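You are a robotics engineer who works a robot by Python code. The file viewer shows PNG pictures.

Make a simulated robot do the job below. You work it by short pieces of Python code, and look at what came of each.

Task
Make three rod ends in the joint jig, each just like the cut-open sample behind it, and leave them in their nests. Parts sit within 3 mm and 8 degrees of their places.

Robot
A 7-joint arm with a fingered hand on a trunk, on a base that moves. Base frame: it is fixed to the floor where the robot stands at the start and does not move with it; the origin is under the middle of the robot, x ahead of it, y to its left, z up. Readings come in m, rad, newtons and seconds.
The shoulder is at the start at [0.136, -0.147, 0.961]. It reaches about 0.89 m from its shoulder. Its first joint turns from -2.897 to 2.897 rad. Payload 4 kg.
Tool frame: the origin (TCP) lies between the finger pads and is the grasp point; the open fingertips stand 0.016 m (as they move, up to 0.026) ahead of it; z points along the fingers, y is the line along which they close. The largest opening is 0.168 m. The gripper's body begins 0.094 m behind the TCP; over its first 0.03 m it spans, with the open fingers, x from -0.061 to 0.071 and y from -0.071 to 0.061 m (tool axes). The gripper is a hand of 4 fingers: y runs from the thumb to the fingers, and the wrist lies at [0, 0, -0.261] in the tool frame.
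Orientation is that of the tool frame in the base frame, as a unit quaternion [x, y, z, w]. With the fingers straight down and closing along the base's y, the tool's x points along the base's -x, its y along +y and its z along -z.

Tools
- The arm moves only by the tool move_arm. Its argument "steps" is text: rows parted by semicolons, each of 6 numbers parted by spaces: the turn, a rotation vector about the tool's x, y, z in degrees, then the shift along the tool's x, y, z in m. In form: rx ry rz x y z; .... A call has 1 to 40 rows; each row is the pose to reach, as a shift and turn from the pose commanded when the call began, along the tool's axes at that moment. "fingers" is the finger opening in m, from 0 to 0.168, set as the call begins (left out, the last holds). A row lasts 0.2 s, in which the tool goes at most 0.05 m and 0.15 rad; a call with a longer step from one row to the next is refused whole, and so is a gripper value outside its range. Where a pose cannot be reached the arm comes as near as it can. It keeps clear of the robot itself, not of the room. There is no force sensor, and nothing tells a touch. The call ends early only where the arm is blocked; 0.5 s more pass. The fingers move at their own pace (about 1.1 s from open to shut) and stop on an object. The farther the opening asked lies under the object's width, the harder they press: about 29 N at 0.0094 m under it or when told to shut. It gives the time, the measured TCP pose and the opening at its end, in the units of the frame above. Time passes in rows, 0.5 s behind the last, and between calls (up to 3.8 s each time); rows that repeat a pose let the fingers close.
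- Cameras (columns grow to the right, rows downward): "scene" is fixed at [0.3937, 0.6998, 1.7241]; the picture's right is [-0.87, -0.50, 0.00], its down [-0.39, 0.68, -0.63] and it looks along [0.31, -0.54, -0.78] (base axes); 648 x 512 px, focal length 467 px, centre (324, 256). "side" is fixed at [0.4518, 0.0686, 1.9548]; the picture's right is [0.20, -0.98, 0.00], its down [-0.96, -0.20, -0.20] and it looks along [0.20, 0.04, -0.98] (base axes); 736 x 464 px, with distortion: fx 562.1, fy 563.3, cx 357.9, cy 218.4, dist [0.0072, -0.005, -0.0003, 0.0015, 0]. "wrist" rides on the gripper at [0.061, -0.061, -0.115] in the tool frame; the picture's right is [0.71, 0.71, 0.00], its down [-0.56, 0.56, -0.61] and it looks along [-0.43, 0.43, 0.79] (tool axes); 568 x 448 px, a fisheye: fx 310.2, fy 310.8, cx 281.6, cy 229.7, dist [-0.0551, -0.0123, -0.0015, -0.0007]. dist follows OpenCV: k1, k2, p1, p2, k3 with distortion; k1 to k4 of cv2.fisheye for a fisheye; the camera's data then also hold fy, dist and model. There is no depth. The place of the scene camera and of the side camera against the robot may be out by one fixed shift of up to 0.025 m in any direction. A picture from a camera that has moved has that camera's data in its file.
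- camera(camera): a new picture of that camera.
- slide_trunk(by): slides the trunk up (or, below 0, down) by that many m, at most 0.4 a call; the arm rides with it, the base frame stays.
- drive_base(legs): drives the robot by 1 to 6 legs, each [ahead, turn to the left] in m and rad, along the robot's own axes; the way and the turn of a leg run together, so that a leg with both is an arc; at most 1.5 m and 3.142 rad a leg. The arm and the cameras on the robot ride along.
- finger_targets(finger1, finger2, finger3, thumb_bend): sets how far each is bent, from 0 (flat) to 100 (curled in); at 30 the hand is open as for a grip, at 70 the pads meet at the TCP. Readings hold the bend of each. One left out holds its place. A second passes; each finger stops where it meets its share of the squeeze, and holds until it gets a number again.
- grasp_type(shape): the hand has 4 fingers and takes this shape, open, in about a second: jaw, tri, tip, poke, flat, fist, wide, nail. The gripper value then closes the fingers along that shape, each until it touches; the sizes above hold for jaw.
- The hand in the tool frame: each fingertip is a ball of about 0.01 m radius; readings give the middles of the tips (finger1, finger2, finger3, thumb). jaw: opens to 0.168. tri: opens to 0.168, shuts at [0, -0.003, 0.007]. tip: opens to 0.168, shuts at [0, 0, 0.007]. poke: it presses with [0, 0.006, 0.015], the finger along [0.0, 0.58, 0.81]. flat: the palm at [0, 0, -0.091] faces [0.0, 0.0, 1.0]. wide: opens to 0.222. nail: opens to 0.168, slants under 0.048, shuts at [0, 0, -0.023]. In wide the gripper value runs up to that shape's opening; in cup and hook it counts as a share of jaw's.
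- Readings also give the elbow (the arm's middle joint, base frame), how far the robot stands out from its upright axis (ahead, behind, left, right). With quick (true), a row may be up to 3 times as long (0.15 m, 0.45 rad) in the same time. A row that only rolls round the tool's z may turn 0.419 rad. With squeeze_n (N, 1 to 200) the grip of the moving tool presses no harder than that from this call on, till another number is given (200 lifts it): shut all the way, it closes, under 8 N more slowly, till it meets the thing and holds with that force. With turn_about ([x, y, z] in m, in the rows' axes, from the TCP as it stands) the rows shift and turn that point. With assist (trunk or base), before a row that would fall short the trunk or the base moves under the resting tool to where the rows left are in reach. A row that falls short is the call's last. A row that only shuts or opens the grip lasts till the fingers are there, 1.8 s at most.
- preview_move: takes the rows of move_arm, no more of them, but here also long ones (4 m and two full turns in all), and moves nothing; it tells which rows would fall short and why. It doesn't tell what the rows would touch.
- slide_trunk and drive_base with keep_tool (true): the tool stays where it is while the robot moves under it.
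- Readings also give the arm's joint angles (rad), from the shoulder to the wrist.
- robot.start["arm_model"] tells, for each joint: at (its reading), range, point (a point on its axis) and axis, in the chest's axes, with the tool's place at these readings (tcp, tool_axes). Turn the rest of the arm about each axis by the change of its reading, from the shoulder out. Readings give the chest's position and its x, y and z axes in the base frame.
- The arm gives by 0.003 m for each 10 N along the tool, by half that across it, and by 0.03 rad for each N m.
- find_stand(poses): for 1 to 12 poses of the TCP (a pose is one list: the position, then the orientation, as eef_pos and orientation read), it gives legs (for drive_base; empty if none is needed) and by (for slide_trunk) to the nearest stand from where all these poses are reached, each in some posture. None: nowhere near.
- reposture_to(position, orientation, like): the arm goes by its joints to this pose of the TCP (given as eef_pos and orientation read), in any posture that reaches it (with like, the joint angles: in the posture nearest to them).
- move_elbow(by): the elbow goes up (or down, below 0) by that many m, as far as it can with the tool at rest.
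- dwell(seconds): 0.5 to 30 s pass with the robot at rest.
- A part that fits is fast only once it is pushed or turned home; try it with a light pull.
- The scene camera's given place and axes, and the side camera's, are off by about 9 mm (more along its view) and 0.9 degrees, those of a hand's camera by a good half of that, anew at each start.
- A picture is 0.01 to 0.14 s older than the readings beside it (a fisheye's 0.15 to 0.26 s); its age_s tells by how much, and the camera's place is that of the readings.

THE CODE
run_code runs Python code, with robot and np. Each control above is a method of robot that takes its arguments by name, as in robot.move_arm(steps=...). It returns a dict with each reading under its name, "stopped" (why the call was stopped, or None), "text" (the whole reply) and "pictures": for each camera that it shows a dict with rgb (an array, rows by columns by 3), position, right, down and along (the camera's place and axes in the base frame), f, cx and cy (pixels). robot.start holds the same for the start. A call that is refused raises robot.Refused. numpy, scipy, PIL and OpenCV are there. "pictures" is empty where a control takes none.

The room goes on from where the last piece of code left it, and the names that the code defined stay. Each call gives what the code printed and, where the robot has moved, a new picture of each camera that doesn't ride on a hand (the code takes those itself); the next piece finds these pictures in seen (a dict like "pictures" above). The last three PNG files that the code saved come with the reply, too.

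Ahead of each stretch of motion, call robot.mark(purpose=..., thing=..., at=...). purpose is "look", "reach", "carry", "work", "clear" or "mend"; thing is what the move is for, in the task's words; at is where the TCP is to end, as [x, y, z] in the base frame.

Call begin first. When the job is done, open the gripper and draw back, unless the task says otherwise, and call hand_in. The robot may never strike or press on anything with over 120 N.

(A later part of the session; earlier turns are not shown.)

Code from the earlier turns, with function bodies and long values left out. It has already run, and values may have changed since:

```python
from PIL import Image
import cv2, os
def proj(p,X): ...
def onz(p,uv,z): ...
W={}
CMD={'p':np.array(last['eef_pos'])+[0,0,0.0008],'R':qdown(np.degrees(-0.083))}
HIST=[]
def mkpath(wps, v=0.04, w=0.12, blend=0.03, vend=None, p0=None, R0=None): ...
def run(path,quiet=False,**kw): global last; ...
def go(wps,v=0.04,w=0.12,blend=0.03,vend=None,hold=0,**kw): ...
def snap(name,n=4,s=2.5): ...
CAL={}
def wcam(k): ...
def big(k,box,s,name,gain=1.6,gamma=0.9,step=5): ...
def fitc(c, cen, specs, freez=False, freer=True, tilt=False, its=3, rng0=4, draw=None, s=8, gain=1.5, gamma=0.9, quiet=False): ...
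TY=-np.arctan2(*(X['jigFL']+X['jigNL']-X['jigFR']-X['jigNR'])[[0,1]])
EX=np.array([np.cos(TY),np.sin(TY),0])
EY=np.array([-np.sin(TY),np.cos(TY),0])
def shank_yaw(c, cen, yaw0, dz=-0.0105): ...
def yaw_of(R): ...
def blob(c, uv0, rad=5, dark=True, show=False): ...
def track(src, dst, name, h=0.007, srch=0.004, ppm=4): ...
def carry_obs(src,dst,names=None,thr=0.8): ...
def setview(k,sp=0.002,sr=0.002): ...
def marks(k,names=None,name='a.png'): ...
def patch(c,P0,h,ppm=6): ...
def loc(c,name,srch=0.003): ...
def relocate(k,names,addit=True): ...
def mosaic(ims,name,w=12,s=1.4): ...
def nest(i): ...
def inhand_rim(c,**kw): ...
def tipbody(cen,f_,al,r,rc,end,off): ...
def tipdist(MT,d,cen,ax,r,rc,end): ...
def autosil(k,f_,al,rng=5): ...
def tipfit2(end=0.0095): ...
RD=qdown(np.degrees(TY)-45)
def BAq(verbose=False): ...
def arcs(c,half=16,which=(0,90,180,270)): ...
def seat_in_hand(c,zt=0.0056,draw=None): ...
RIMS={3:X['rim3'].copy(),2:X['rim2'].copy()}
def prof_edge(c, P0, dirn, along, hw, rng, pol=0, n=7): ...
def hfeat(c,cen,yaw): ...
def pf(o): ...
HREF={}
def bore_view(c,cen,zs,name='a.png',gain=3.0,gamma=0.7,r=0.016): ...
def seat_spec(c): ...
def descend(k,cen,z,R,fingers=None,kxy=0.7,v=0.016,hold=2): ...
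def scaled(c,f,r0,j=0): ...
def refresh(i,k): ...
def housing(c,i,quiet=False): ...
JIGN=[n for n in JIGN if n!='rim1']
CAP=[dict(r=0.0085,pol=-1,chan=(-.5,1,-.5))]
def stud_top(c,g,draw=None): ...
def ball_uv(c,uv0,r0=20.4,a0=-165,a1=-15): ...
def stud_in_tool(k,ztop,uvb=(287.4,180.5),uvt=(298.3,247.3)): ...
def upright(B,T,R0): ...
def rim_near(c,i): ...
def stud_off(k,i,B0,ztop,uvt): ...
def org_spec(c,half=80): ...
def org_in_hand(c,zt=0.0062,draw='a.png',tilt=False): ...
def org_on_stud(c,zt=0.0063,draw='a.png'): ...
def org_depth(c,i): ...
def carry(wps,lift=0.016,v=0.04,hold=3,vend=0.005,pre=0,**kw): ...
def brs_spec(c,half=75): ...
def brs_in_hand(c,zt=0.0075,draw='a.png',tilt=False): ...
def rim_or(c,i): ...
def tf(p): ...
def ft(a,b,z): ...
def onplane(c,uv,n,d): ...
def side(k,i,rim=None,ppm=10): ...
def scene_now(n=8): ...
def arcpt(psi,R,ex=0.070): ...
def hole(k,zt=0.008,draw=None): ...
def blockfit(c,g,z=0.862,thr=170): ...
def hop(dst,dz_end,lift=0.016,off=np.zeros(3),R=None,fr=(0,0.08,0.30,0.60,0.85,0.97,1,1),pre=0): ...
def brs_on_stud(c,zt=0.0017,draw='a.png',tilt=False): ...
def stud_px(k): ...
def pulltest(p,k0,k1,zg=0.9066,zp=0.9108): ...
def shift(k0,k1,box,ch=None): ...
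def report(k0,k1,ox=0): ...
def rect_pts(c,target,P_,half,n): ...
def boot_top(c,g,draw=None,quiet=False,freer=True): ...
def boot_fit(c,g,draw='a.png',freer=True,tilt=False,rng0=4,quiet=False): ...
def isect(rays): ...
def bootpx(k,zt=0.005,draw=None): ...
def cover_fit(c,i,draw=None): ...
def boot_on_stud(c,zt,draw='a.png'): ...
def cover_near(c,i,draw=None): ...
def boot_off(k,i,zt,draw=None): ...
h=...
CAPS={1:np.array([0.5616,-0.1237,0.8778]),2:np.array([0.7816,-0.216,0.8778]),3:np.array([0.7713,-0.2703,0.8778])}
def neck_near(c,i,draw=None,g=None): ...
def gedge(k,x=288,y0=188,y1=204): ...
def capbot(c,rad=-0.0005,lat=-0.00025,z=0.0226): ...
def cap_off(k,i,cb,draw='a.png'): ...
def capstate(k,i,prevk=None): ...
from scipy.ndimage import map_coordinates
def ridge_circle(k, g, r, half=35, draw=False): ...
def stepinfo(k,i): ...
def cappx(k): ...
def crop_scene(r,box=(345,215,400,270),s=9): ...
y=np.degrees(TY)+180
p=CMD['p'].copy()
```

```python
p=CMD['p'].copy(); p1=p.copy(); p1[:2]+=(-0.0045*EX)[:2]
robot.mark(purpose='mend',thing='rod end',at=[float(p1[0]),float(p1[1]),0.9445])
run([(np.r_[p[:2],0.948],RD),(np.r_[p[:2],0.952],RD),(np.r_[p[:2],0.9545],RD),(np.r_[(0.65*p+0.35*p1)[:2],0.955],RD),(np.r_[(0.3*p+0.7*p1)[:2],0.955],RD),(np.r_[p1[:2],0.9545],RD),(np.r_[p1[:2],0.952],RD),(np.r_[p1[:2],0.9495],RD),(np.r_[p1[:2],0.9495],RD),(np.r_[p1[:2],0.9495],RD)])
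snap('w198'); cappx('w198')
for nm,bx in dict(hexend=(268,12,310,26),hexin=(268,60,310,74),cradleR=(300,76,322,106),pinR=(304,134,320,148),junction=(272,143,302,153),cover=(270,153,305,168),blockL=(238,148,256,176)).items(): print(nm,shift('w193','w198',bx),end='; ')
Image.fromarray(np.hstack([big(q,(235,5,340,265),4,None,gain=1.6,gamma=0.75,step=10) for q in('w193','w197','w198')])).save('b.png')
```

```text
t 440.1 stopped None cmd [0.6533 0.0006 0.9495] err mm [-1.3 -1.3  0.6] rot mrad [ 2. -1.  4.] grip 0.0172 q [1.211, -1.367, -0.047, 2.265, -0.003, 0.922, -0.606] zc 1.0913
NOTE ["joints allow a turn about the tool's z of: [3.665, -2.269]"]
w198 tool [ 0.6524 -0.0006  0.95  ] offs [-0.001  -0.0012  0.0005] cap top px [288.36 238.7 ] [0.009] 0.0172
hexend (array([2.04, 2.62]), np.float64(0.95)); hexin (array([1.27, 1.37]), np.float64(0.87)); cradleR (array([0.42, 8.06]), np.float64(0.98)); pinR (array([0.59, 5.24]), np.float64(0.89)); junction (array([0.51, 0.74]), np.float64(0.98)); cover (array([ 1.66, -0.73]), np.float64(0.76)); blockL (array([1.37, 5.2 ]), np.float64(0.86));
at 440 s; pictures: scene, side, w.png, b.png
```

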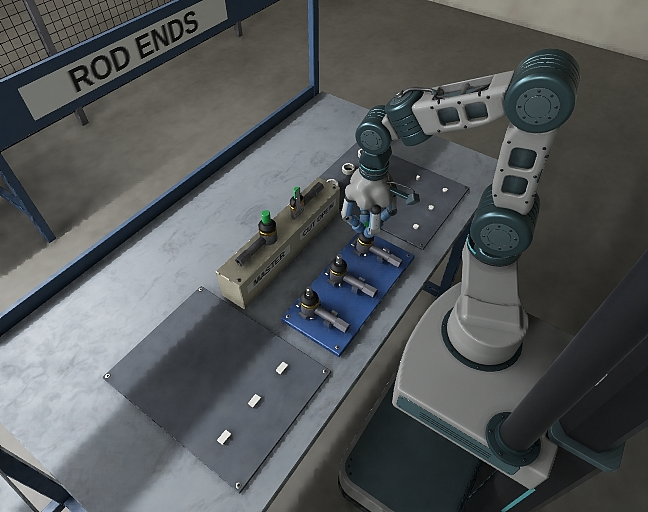

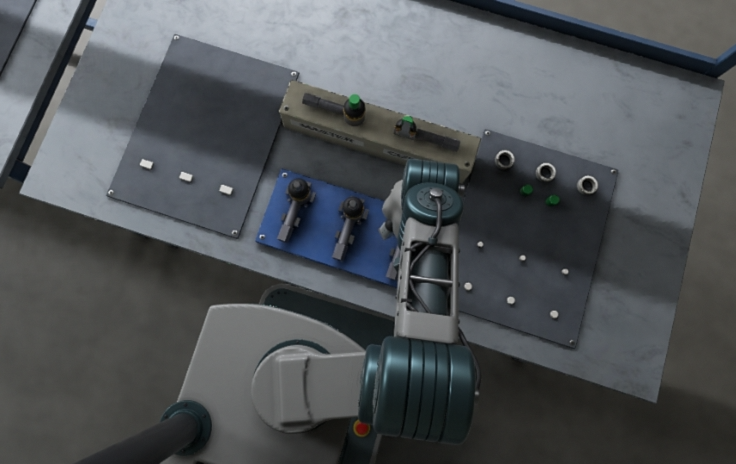

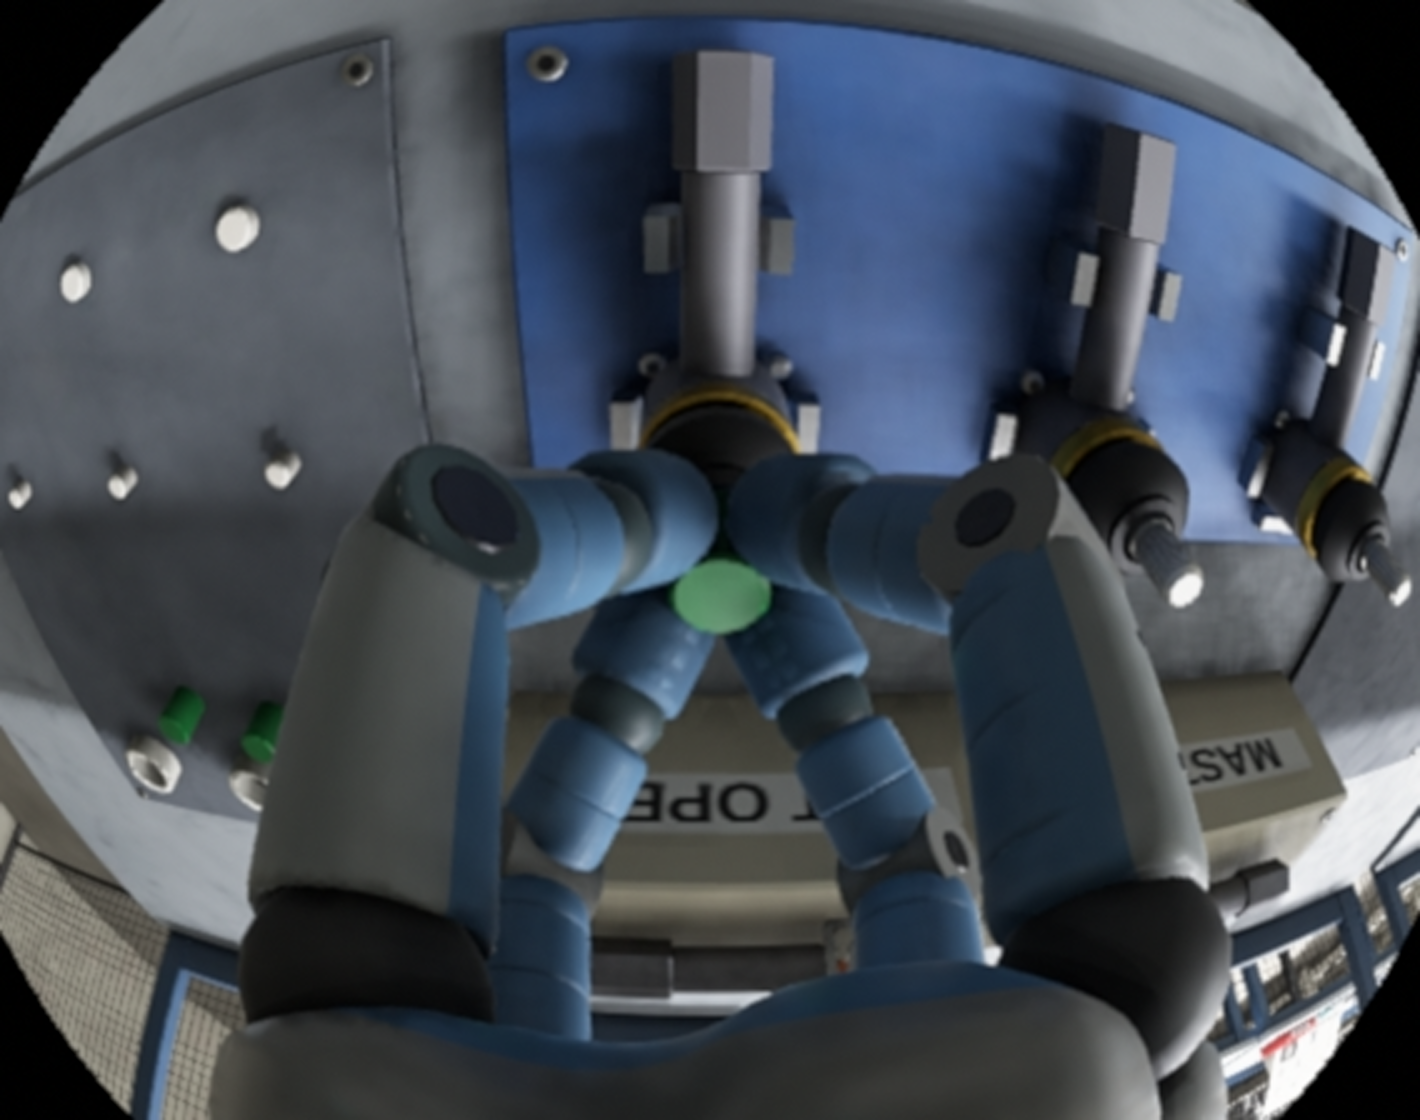

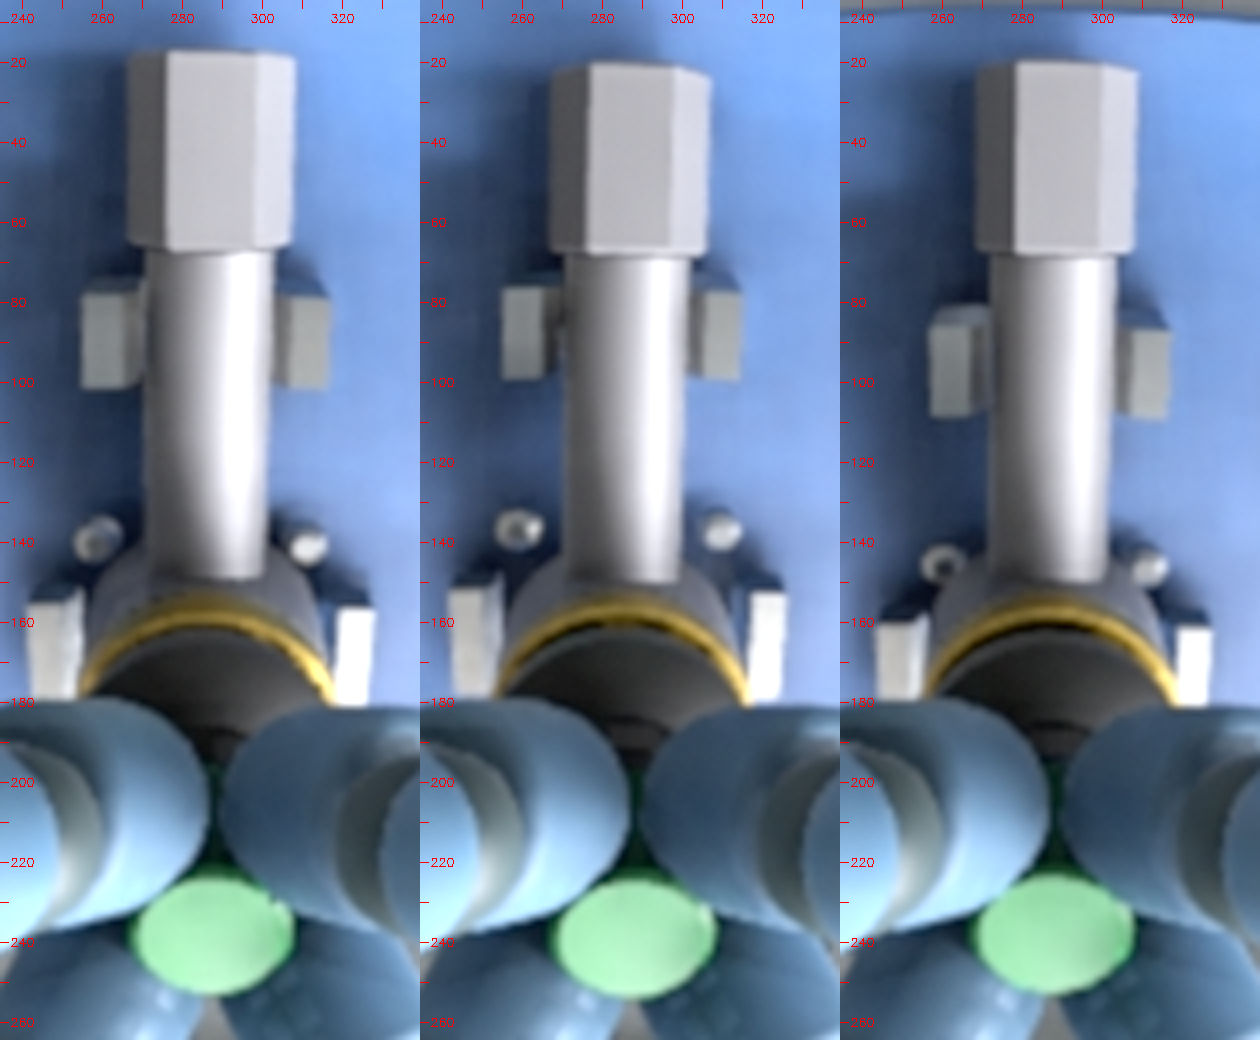

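```python
p=CMD['p'].copy(); q=lambda a,z:(np.r_[(p+a*EX+0.0005*EY*a/0.003)[:2],z],RD)
run([q(0.001,0.9485),q(0.002,0.947),q(0.0028,0.9455),q(0.003,0.944),q(0.003,0.9435),q(0.003,0.9435),q(0.003,0.9435)])
snap('w199'); cappx('w199')
for nm,bx in dict(hexend=(268,12,310,26),hexin=(268,60,310,74),cradleR=(300,76,322,106),pinR=(304,134,320,148),junction=(272,143,302,153),cover=(270,153,305,168),blockL=(238,148,256,176)).items(): print(nm,shift('w193','w199',bx),end='; ')
Image.fromarray(np.hstack([big(q_,(235,5,340,265),4,None,gain=1.6,gamma=0.75,step=10) for q_ in('w193','w198','w199')])).save('b.png')
ks=['w159','w160','w161','w162','w163','w164']
Image.fromarray(np.hstack([big(k,(250,130,330,290),4,None,gain=1.8,gamma=0.7,step=10) for k in ks])).save('a.png')
```

```text
t 441.6 stopped None cmd [0.6564 0.0008 0.9435] err mm [-0.3 -1.   1.5] rot mrad [ 1. -3.  4.] grip 0.0172 q [1.206, -1.358, -0.028, 2.264, -0.003, 0.904, -0.607] zc 1.0912
NOTE ["joints allow a turn about the tool's z of: [3.665, -2.269]"]
w199 tool [ 0.6565 -0.0004  0.945 ] offs [ 0.0001 -0.0011  0.0015] cap top px [288.59 238.87] [0.009] 0.0172
hexend (array([1.07, 1.72]), np.float64(0.99)); hexin (array([0.73, 1.5 ]), np.float64(0.96)); cradleR (array([0.76, 3.77]), np.float64(0.98)); pinR (array([0.84, 3.24]), np.float64(0.93)); junction (array([0.41, 1.32]), np.float64(0.98)); cover (array([0.52, 1.56]), np.float64(0.93)); blockL (array([0.45, 3.65]), np.float64(0.91));
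at 442 s; pictures: scene, side, w.png, b.png, a.png
```

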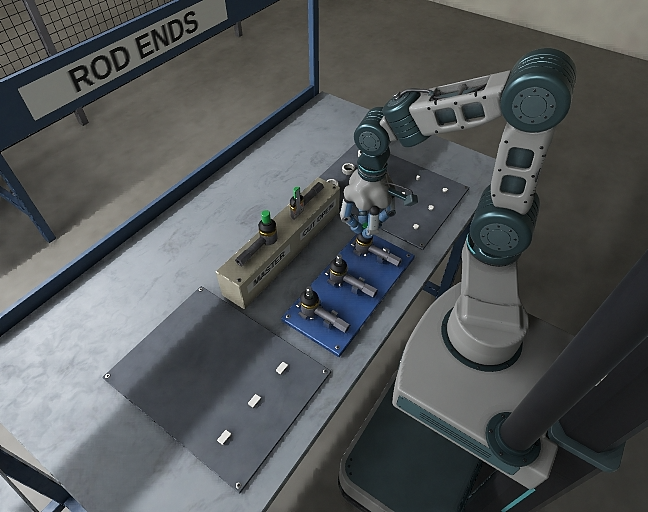

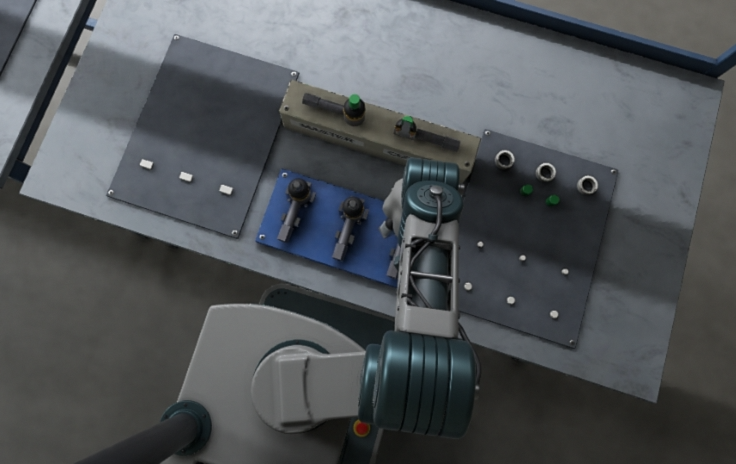

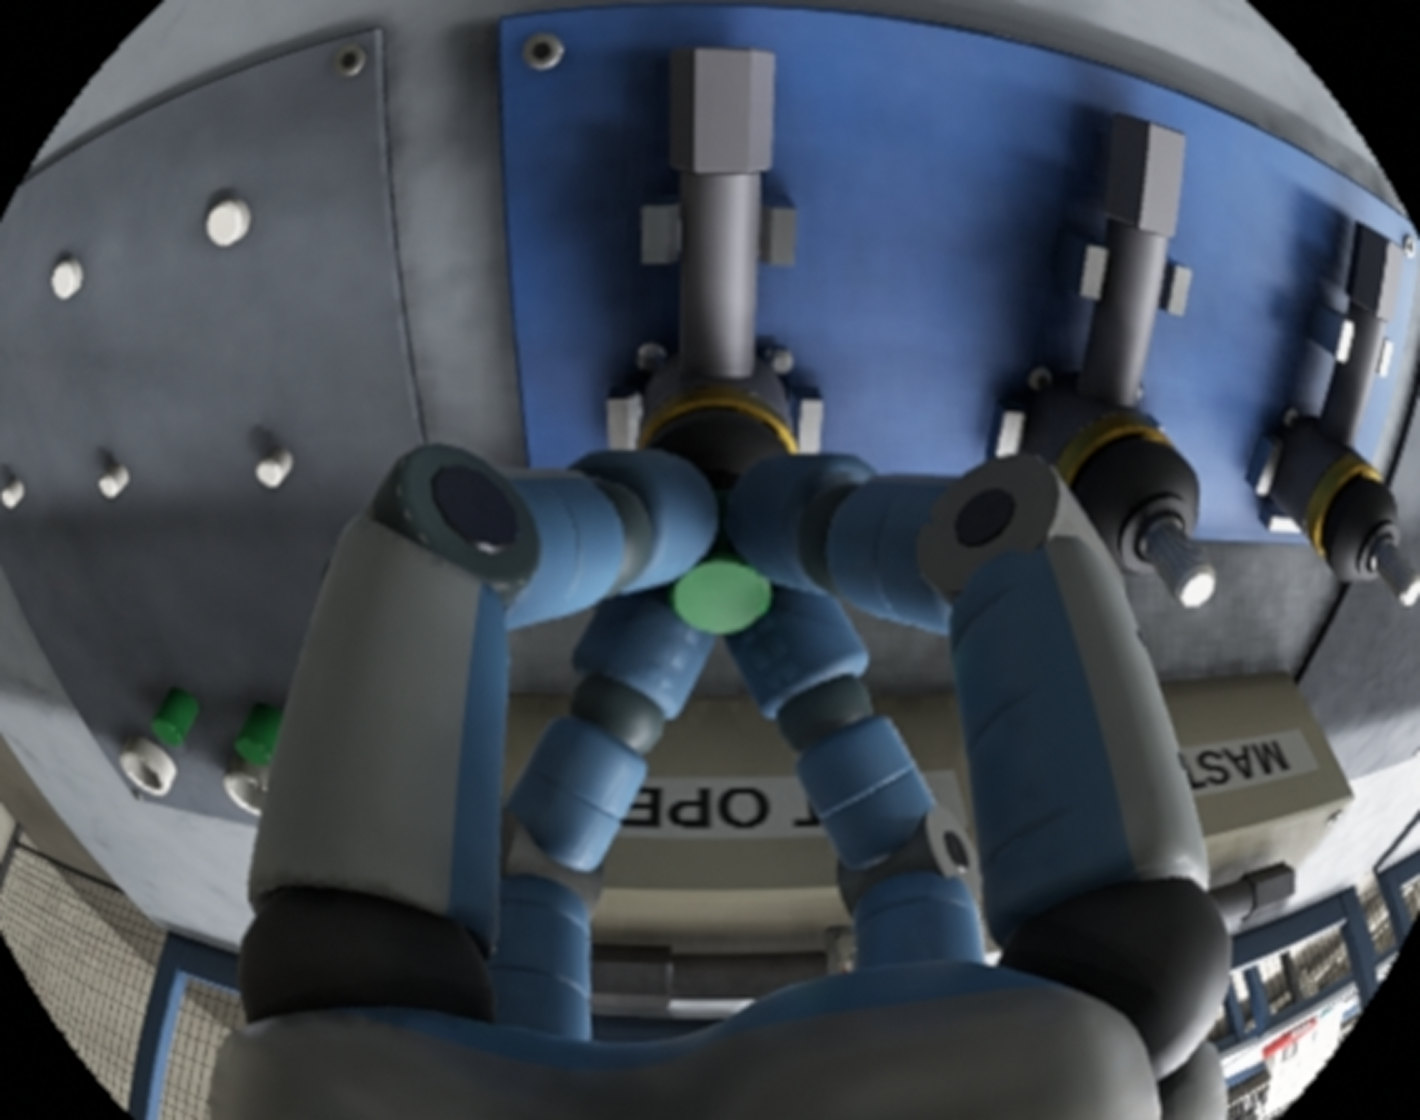

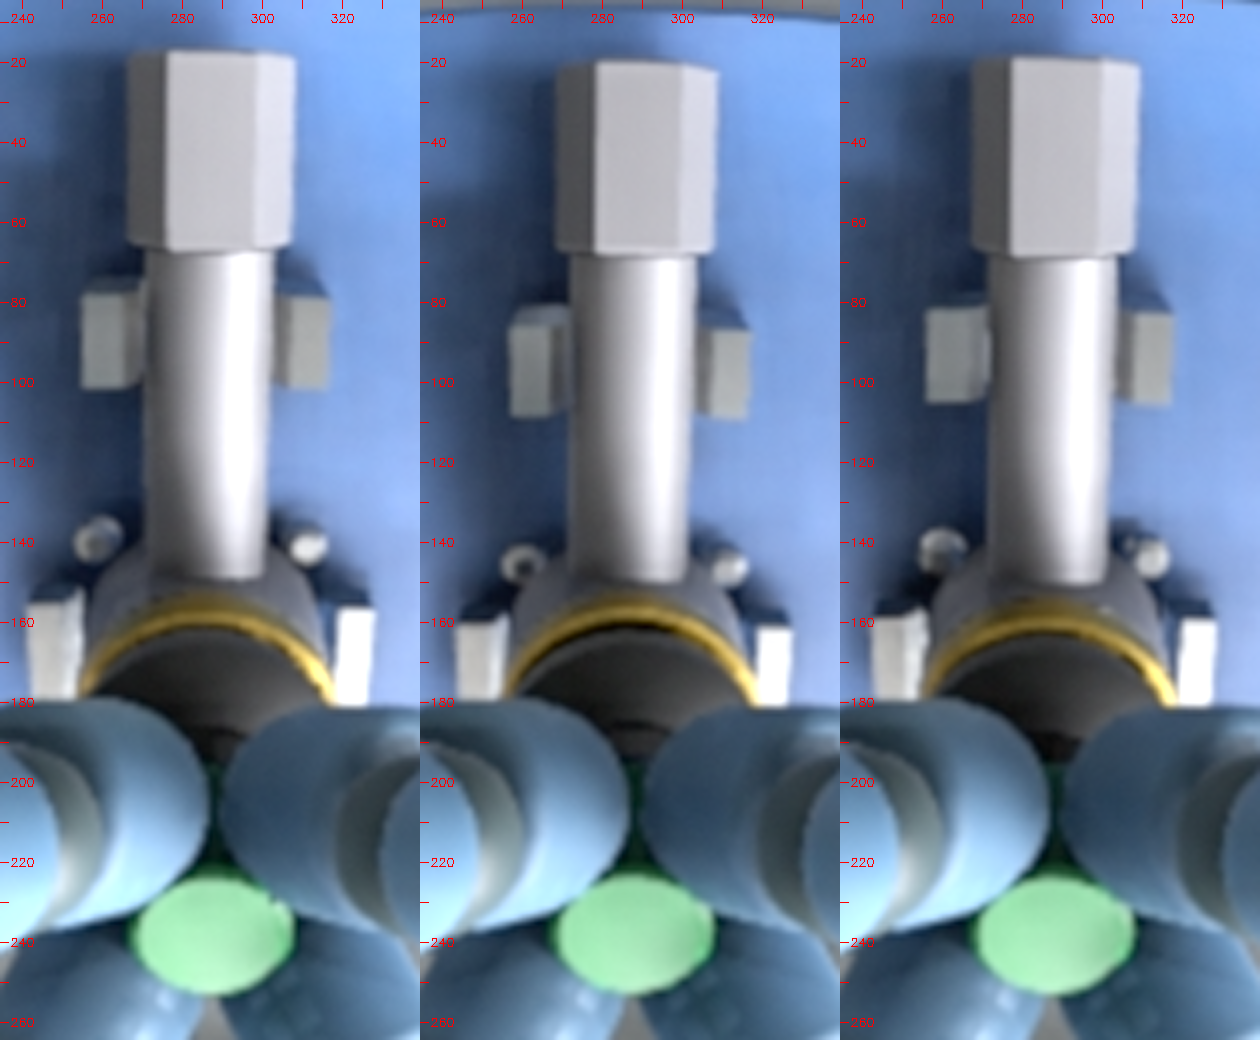

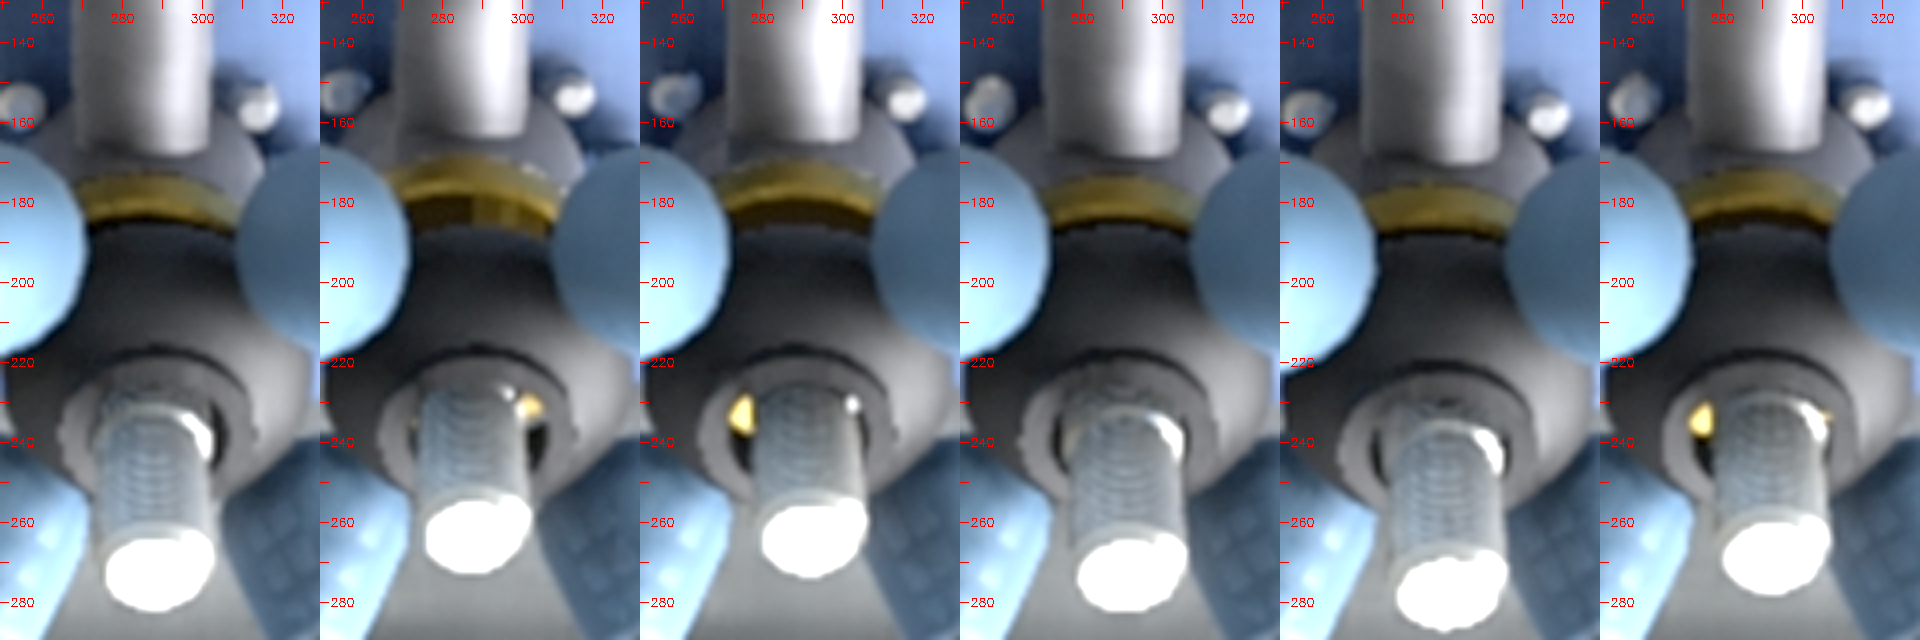

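```python
p=CMD['p'].copy()
robot.mark(purpose='clear',thing='green cap',at=[float(p[0]),float(p[1]),0.985])
path=[(p+[0,0,0.0008],RD),(p+[0,0,0.0015],RD)]
path+=mkpath([(np.r_[p[:2],0.985],RD)],v=0.02,vend=0.010,p0=path[-1][0],R0=RD)
run(path,fingers=0.032,squeeze_n=10)
snap('w200')
c2=CAPS[2].copy(); c2[2]=0.8783
robot.mark(purpose='reach',thing='green cap',at=[float(c2[0]),float(c2[1]),0.8778])
go([(np.r_[0.715,-0.125,0.985],RD),(np.r_[c2[:2],0.945],RD),(np.r_[c2[:2],0.908],RD)],v=0.045,vend=0.005,blend=0.03,hold=2)
snap('w201'); c=wcam('w201'); fc=fitc(c,c2,CAP,rng0=6,its=4,draw='a.png',s=10)
Image.fromarray(big('w200',(225,5,350,230),5,None,gain=1.6,gamma=0.75,step=10)).save('b.png')
```

```text
t 444.0 stopped None cmd [0.6564 0.0008 0.985 ] err mm [-1.6 -0.3  1.2] rot mrad [ 1. -3.  4.] grip 0.0325 q [1.194, -1.349, -0.113, 2.196, -0.003, 1.058, -0.606] zc 1.0912
NOTE ["joints allow a turn about the tool's z of: [3.665, -2.269]"]
t 447.1 stopped None cmd [ 0.7816 -0.216   0.908 ] err mm [0.3 0.3 1.6] rot mrad [ 2. -1.  4.] grip 0.0325 q [1.176, -0.796, 0.606, 1.501, -0.003, 1.035, -1.14] zc 1.0912
NOTE ["joints allow a turn about the tool's z of: [4.363, -1.92]"]
centre [ 0.7804 -0.2164  0.8783] r mm [8.7] tilt deg [ 0. -0.] n 66 inl 46 med 0.27
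at 447 s; pictures: scene, side, w.png, a.png, b.png
```

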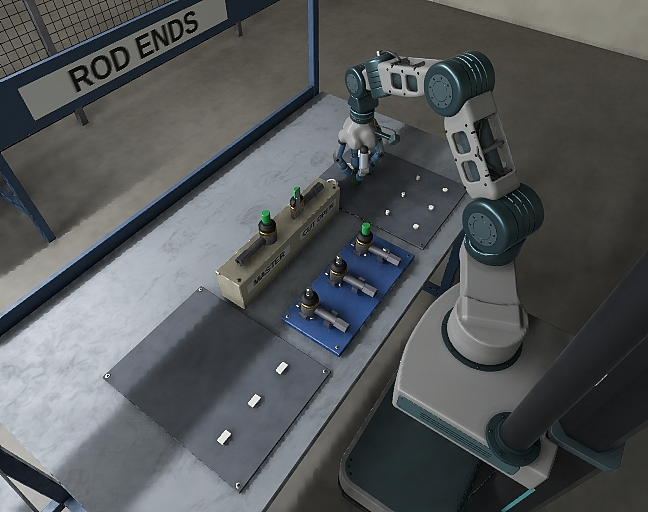

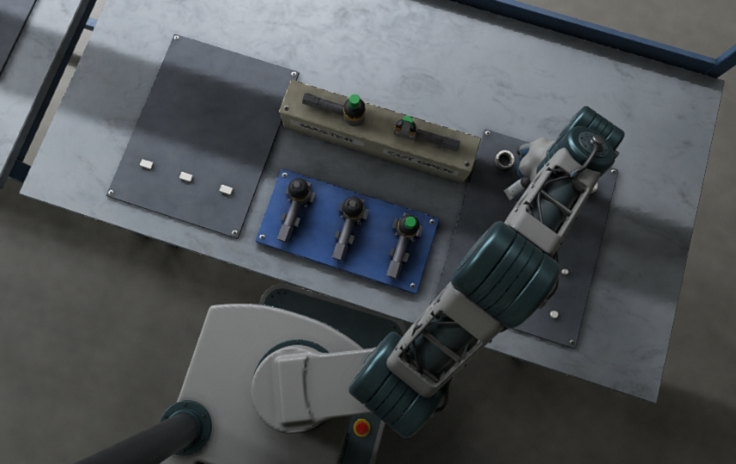

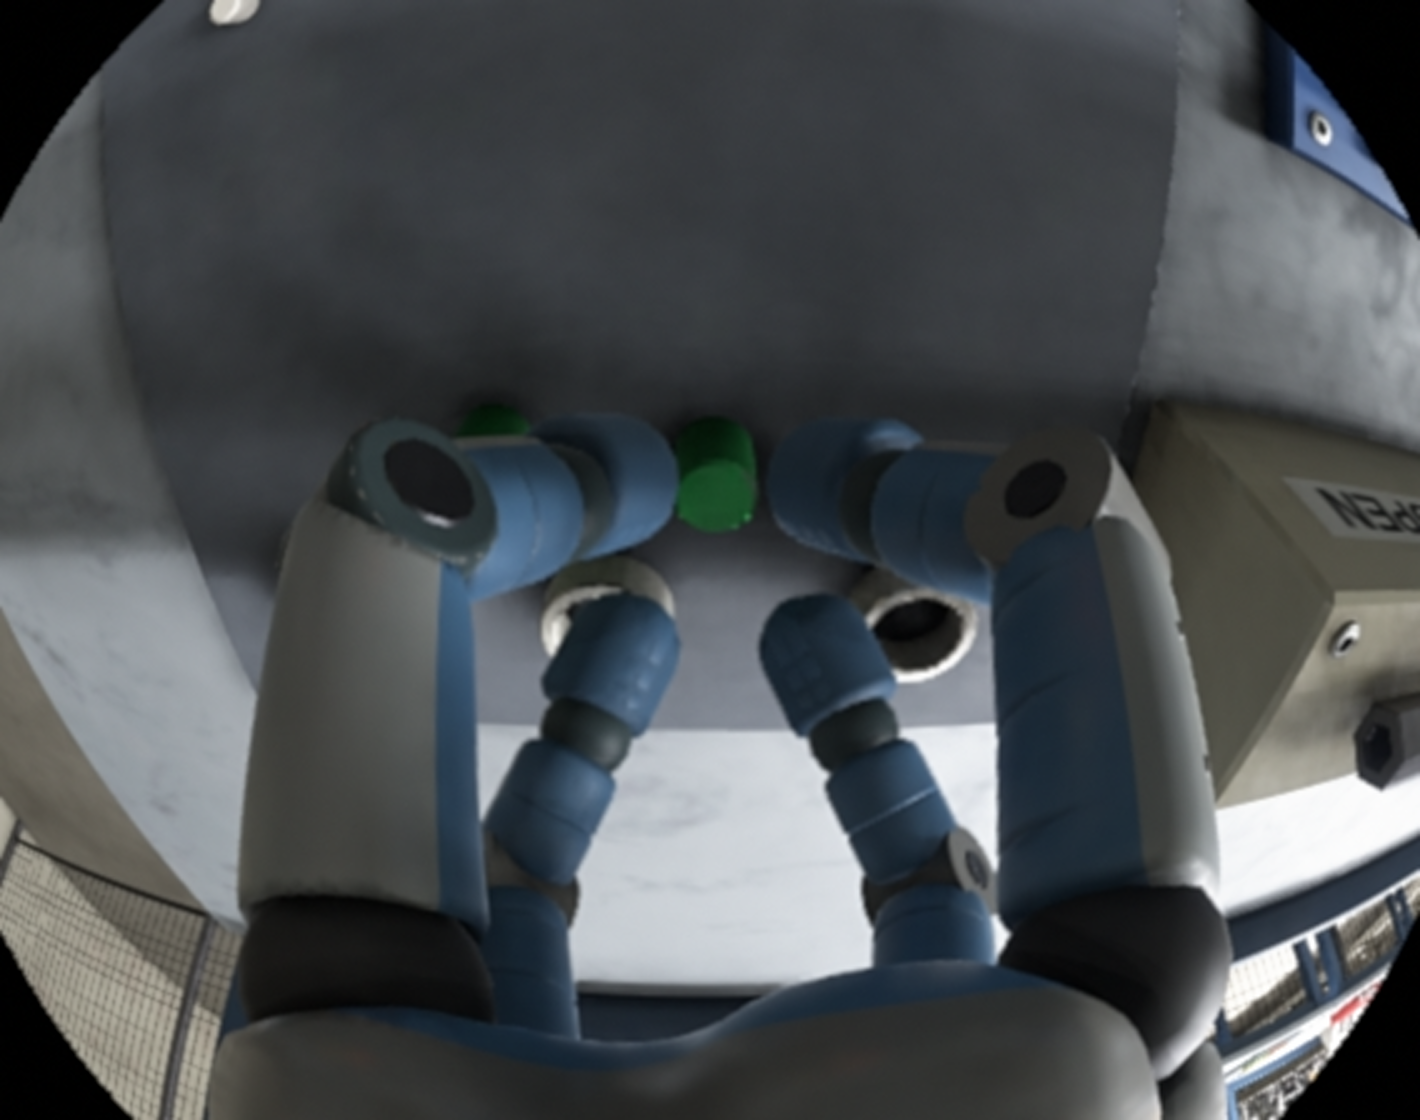

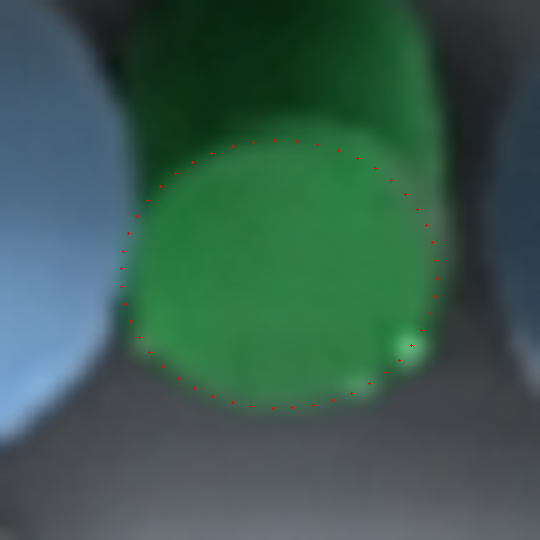

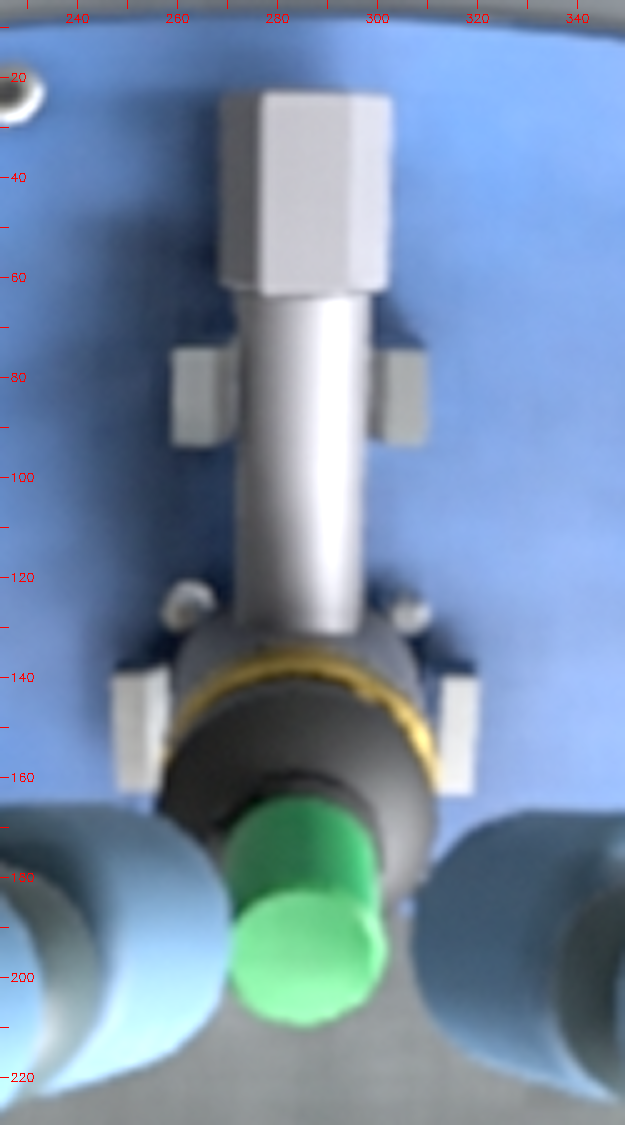

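```python
c=wcam('w201')
print('collar',onz(c,np.array([[243.5,249.5]]),0.870)[0], 'rel cap',(tf(onz(c,np.array([[243.5,249.5]]),0.870)[0])-tf(fc['cen']))*1000, 'edge',(tf(onz(c,np.array([[216.5,249.5]]),0.870)[0])-tf(fc['cen']))*1000)
print(JIGN if 'JIGN' in globals() else None)
def prof_edge(c,P0,P1,n=81,rise=True,wid=None):
    # strongest edge along the segment P0->P1 (averaged across wid)
    t=np.linspace(0,1,n); im=c['rgbf'].mean(2); v=0
    for w_ in(np.linspace(-1,1,5) if wid is not None else [0]):
        q=proj(c,P0[None]+(P1-P0)[None]*t[:,None]+(wid*w_ if wid is not None else 0)); v=v+map_coordinates(im,[q[:,1],q[:,0]],order=3,mode='nearest')
    g=np.gradient(v)*(1 if rise else -1); j=int(np.argmax(g[2:-2]))+2; lo,hi=max(j-8,0),min(j+9,n); w=np.clip(g[lo:hi]-0.4*g[j],0,None)
    return P0+(P1-P0)*(t[lo:hi]*w).sum()/w.sum()
def nest_centre(k,i,zb=0.871):
    c=wcam(k); o=np.r_[RIMS[i][:2],zb]; out=[]
    for s in(-1,1):
        b=o+s*0.0255*EY
        a=prof_edge(c,b-0.014*EX,b-0.004*EX,rise=True,wid=0.001*EY); e=prof_edge(c,b+0.004*EX,b+0.014*EX,rise=False,wid=0.001*EY)
        y_=prof_edge(c,o-0.004*EX+s*0.0245*EY,o-0.004*EX+s*0.033*EY,rise=False,wid=0.002*EX)
        out.append([(a-o)@EX,(e-o)@EX,(y_-o)@EY])
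    out=np.array(out); return o+out[:,:2].mean()*EX+out[:,2].mean()*EY,(out*1000).round(1).tolist()
for k,i in(('w187',3),('w188',3),('w200',3),('w173',2),('w183',1),('w180',1)):
    c=wcam(k); nc,o=nest_centre(k,i); h=housing(c,i,quiet=True); print(k,i,o,'housing-nest',((tf(h)-tf(nc))[0,:2]*1000).round(2))
c=wcam('w200'); ft_=fitc(c,np.r_[RIMS[3][:2],0.9463],CAP,rng0=5,its=4); h=housing(c,3,quiet=True); print('cap top - housing',((tf(ft_['cen'])-tf(h))[0,:2]*1000).round(2))
y=np.degrees(TY)+180
for k,i in(('w187',3),('w188',3),('w200',3),('w173',2),('w183',1)):
    c=wcam(k); h=housing(c,i,quiet=True); f1=fitc(c,RIMS[i]+[0,0,0.008],[dict(r=0.0184,pol=1,chan=(.5,.5,-1),ang=[(y-62,y+62)])],rng0=3,its=4,freer=False,quiet=True); nn_=neck_near(c,i)
    print(k,i,'boot foot - housing',((tf(f1['cen'])-tf(h))[0,:2]*1000).round(2),'neck - housing',((tf(nn_)-tf(h))[0,:2]*1000).round(2))
```

```text
collar [ 0.8214 -0.2478  0.87  ] rel cap [[ 44.1287 -26.8602  -8.3   ]] edge [[ 44.4914 -45.2249  -8.3   ]]
['jigNL', 'jigFL', 'jigFR', 'jigNR', 'RtNL', 'RtNR', 'LtNL', 'LtNR', 'pin3R', 'pin3L', 'pin2R', 'pin2L', 'pin1R', 'pin1L', 'rim3', 'rim2']
Traceback (most recent call last):
  File "code233", line 20, in <module>
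    c=wcam(k); nc,o=nest_centre(k,i); h=housing(c,i,quiet=True); print(k,i,o,'housing-nest',((tf(h)-tf(nc))[0,:2]*1000).round(2))
                                        ~~~~~~~^^^^^^^^^^^^^^^^
  File "code59", line 8, in housing
    o=hfeat(c,RIMS[i],TY); R_=HREF[i]
  File "code50", line 11, in hfeat
    o['hexin']=prof_edge(c,top-0.0700*ex,ex,ey,0.003,0.004,pol=-1)[0]
               ~~~~~~~~~^^^^^^^^^^^^^^^^^^^^^^^^^^^^^^^^^^^^^^^^^^
TypeError: prof_edge() got an unexpected keyword argument 'pol'
at 447 s; pictures: none, as the robot has not moved
```

```python
import linecache, ast
seg_edge=prof_edge
found=[]
for name in list(linecache.cache.keys()):
    if name.startswith('code'):
        src=''.join(linecache.cache[name][2])
        if 'def prof_edge' in src:
            for n in ast.parse(src).body:
                if isinstance(n,ast.FunctionDef) and n.name=='prof_edge': found.append((int(name[4:]),ast.get_source_segment(src,n)))
found.sort(); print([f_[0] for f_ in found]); old=[f_ for f_ in found if 'pol' in f_[1].split('\n')[0]][-1][1]; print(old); exec(old,globals())
def nest_centre(k,i,zb=0.871):
    c=wcam(k); o=np.r_[RIMS[i][:2],zb]; out=[]
    for s in(-1,1):
        b=o+s*0.0255*EY
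        a=seg_edge(c,b-0.014*EX,b-0.004*EX,rise=True,wid=0.001*EY); e=seg_edge(c,b+0.004*EX,b+0.014*EX,rise=False,wid=0.001*EY)
        y_=seg_edge(c,o-0.004*EX+s*0.0245*EY,o-0.004*EX+s*0.033*EY,rise=False,wid=0.002*EX)
        out.append([(a-o)@EX,(e-o)@EX,(y_-o)@EY])
    out=np.array(out); return o+out[:,:2].mean()*EX+out[:,2].mean()*EY,(out*1000).round(1).tolist()
for k,i in(('w187',3),('w188',3),('w200',3),('w173',2),('w183',1),('w180',1)):
    c=wcam(k); nc,o=nest_centre(k,i); h=housing(c,i,quiet=True); print(k,i,o,'housing-nest',((tf(h)-tf(nc))[0,:2]*1000).round(2))
c=wcam('w200'); ft_=fitc(c,np.r_[RIMS[3][:2],0.9463],CAP,rng0=5,its=4); h=housing(c,3,quiet=True); print('cap top - housing',((tf(ft_['cen'])-tf(h))[0,:2]*1000).round(2))
y=np.degrees(TY)+180
for k,i in(('w187',3),('w188',3),('w200',3),('w173',2),('w183',1)):
    c=wcam(k); h=housing(c,i,quiet=True); f1=fitc(c,RIMS[i]+[0,0,0.008],[dict(r=0.0184,pol=1,chan=(.5,.5,-1),ang=[(y-62,y+62)])],rng0=3,its=4,freer=False,quiet=True); nn_=neck_near(c,i)
    print(k,i,'boot foot - housing',((tf(f1['cen'])-tf(h))[0,:2]*1000).round(2),'neck - housing',((tf(nn_)-tf(h))[0,:2]*1000).round(2))
```

```text
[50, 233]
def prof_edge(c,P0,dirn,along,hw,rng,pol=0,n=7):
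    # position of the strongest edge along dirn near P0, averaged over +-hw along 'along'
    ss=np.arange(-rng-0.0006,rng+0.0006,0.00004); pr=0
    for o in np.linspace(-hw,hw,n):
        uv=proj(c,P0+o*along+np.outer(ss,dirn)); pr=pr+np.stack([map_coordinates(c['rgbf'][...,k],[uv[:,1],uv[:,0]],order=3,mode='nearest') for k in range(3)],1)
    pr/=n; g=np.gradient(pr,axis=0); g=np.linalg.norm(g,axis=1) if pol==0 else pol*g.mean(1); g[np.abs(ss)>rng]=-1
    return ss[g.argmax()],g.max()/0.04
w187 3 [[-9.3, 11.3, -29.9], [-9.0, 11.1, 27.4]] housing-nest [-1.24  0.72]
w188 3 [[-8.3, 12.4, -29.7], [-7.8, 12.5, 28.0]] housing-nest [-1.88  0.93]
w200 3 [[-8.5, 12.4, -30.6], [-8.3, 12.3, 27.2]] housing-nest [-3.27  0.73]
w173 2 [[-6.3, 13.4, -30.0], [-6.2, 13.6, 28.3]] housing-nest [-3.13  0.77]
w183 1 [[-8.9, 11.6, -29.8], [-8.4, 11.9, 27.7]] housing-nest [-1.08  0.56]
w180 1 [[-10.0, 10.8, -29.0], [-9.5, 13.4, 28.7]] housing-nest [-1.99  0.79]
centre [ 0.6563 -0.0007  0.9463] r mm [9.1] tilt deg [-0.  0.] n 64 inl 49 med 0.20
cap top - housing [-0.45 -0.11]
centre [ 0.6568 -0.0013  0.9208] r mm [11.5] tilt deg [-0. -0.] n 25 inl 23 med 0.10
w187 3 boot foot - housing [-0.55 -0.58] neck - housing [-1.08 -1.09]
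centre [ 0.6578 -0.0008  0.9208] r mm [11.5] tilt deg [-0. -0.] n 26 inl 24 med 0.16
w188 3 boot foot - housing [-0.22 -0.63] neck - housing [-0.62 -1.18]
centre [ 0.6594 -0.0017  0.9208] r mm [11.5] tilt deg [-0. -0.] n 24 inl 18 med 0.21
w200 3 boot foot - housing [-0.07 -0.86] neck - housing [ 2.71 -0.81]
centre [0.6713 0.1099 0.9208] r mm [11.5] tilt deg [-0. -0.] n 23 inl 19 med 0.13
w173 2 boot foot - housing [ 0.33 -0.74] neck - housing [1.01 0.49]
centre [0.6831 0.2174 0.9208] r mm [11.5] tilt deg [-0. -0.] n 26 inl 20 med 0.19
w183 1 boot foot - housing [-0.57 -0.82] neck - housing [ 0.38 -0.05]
at 447 s; pictures: none, as the robot has not moved
```

```python
print(CAL.keys()); 
for k,v in CAL.items():
    if isinstance(v,dict) and 'pin3R' in v:
        for n in v:
            try: print(k,n,np.round(v[n],4),(tf(np.array(v[n]))[0]*1000).round(1))
            except Exception as e: pass
for i in(1,2,3): print(i,(tf(RIMS[i])[0]*1000).round(1))
print(HREF)
Image.fromarray(big('w179',(0,60,150,210),8,None,gain=1.5,gamma=0.7,step=10)).save('a.png')
Image.fromarray(big('w187',(365,90,470,200),10,None,gain=1.5,gamma=0.7,step=10)).save('b.png')
```

```text
dict_keys(['C', 'MT', 'MR', 'X', 'x', 'dv'])
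X jigNL [0.584  0.2721 0.8656] [-103.5   43.3  865.6]
X jigFL [0.714  0.2576 0.8656] [ 27.3  42.7 865.6]
X jigFR [ 0.6808 -0.0467  0.8656] [  27.  -263.3  865.6]
X jigNR [ 0.551  -0.0322  0.8658] [-103.7 -262.8  865.8]
X RtNL [ 0.5368 -0.087   0.8582] [-111.9 -318.8  858.2]
X RtNR [ 0.5092 -0.3474  0.8582] [-111.4 -580.7  858.2]
X RtFR [ 0.8582 -0.3833  0.8582] [ 239.5 -578.9  858.2]
X LtFR [0.931  0.2902 0.8582] [239.5  98.5 858.2]
X LtFL [0.9592 0.5502 0.8582] [239.6 360.  858.2]
X LtNL [0.61   0.5883 0.8581] [-111.6  360.4  858.1]
X LtNR [0.5821 0.3285 0.8582] [-111.5   99.1  858.2]
X h1 [0.7353 0.5285 0.8853] [ 19.3 314.4 885.3]
X h2 [0.726  0.4446 0.8853] [ 19.1 230.  885.3]
X h3 [0.7173 0.3594 0.8853] [ 19.6 144.4 885.3]
X mastercap [0.835  0.1416 1.0206] [ 160.   -59.5 1020.6]
X blockL [0.8232 0.2703 0.9422] [134.4  67.2 942.2]
X blockR [ 0.7852 -0.0831  0.9422] [ 134.6 -288.3  942.2]
X cap1 [ 0.5616 -0.1237  0.8778] [ -83.3 -352.7  877.8]
X orange1 [ 0.5858 -0.2238  0.8665] [ -48.4 -449.6  866.5]
X stud3 [ 0.8178 -0.3332  0.9274] [ 193.9 -533.5  927.4]
X stud2 [ 0.827  -0.249   0.9276] [ 194.1 -448.7  927.6]
X stud1 [ 0.8351 -0.1654  0.9276] [ 193.1 -364.8  927.6]
X RtFL [ 0.8871 -0.1251  0.8582] [ 240.5 -319.1  858.2]
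X peg1 [ 0.6568 -0.1461  0.8649] [  13.8 -364.7  864.9]
X peg2 [ 0.6475 -0.2303  0.8651] [  13.6 -449.5  865.1]
X peg4 [ 0.5727 -0.1371  0.8609] [ -70.8 -364.8  860.9]
X boot1 [ 0.6236 -0.1562  0.875 ] [ -18.1 -378.3  875. ]
X boot2 [ 0.6771 -0.2434  0.8748] [  44.4 -459.3  874.8]
X seat2 [ 0.7026 -0.1772  0.8687] [  62.6 -390.7  868.7]
X seat1 [ 0.7705 -0.1395  0.8688] [ 126.1 -345.9  868.8]
X seat3 [ 0.7369 -0.3313  0.8688] [ 113.3 -540.2  868.8]
X pin3R [ 0.6386 -0.016   0.8668] [ -18.3 -237.3  866.8]
X pin3L [0.6428 0.0183 0.8671] [ -17.8 -202.8  867.1]
X pin2R [0.6508 0.0935 0.867 ] [ -17.9 -127.1  867. ]
X pin2L [0.6545 0.1277 0.8669] [-17.9 -92.8 866.9]
X pin1R [0.6627 0.2032 0.8669] [-17.9 -16.9 866.9]
X pin1L [0.6664 0.2374 0.8668] [-17.9  17.6 866.8]
X cuttop [0.8142 0.0424 1.0227] [ 150.  -160.4 1022.7]
X orL2 [0.8918 0.3341 0.8666] [195.8 137.9 866.6]
X brassL2 [0.8056 0.3417 0.8654] [109.3 136.2 865.4]
X orL1 [0.8531 0.4016 0.8666] [150.1 200.9 866.6]
X brassL1 [0.8141 0.4848 0.8654] [102.4 279.4 865.4]
X boot3 [0.9094 0.5106 0.8751] [194.3 315.3 875.1]
X brass1 [ 0.5818 -0.2911  0.8654] [ -45.2 -516.9  865.4]
X cap2 [ 0.7816 -0.2154  0.8777] [ 145.3 -420.3  877.7]
X cap3 [ 0.7713 -0.2698  0.8778] [ 140.9 -475.5  877.8]
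X rim3 [ 0.6581 -0.0002  0.8927] [  -0.6 -219.6  892.7]
X rim2 [0.6696 0.1086 0.8928] [  -0.9 -110.2  892.8]
X peg3 [ 0.6385 -0.3141  0.8649] [  13.6 -533.7  864.9]
1 [  0.    0.  893.3]
2 [  -0.9 -109.   893.3]
3 [  -0.6 -219.1  893.3]
{1: {'hexin': np.float64(-0.0013999999999999915), 'hexout': np.float64(0.0003600000000000131), 'hx': np.float64(2.0000000000008292e-05), 'hxw': np.float64(0.00048000000000000126), 'tp': np.float64(-3.9999999999991865e-05), 'tpw': np.float64(0.00028000000000000073), 'sh': np.float64(-0.0005399999999999932), 'shw': np.float64(0.0005600000000000015), 'bore': np.float64(-0.0002399999999999911)}, 2: {'hexin': np.float64(-0.001559999999999992), 'hexout': np.float64(0.00024000000000001277), 'hx': np.float64(-0.0011399999999999948), 'hxw': np.float64(0.00048000000000000126), 'tp': np.float64(-0.0011799999999999949), 'tpw': np.float64(0.00024000000000000063), 'sh': np.float64(-0.0010999999999999946), 'shw': np.float64(0.00040000000000000105), 'bore': np.float64(-0.00011999999999999077)}, 3: {'hexin': np.float64(-0.0012799999999999912), 'hexout': np.float64(0.0005200000000000135), 'hx': np.float64(-0.0007399999999999937), 'hxw': np.float64(0.00048000000000000126), 'tp': np.float64(-0.0007399999999999937), 'tpw': np.float64(0.00032000000000000084), 'sh': np.float64(-0.0007999999999999939), 'shw': np.float64(0.000760000000000002), 'bore': np.float64(-0.00019999999999999098)}}
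at 447 s; pictures: a.png, b.png
```

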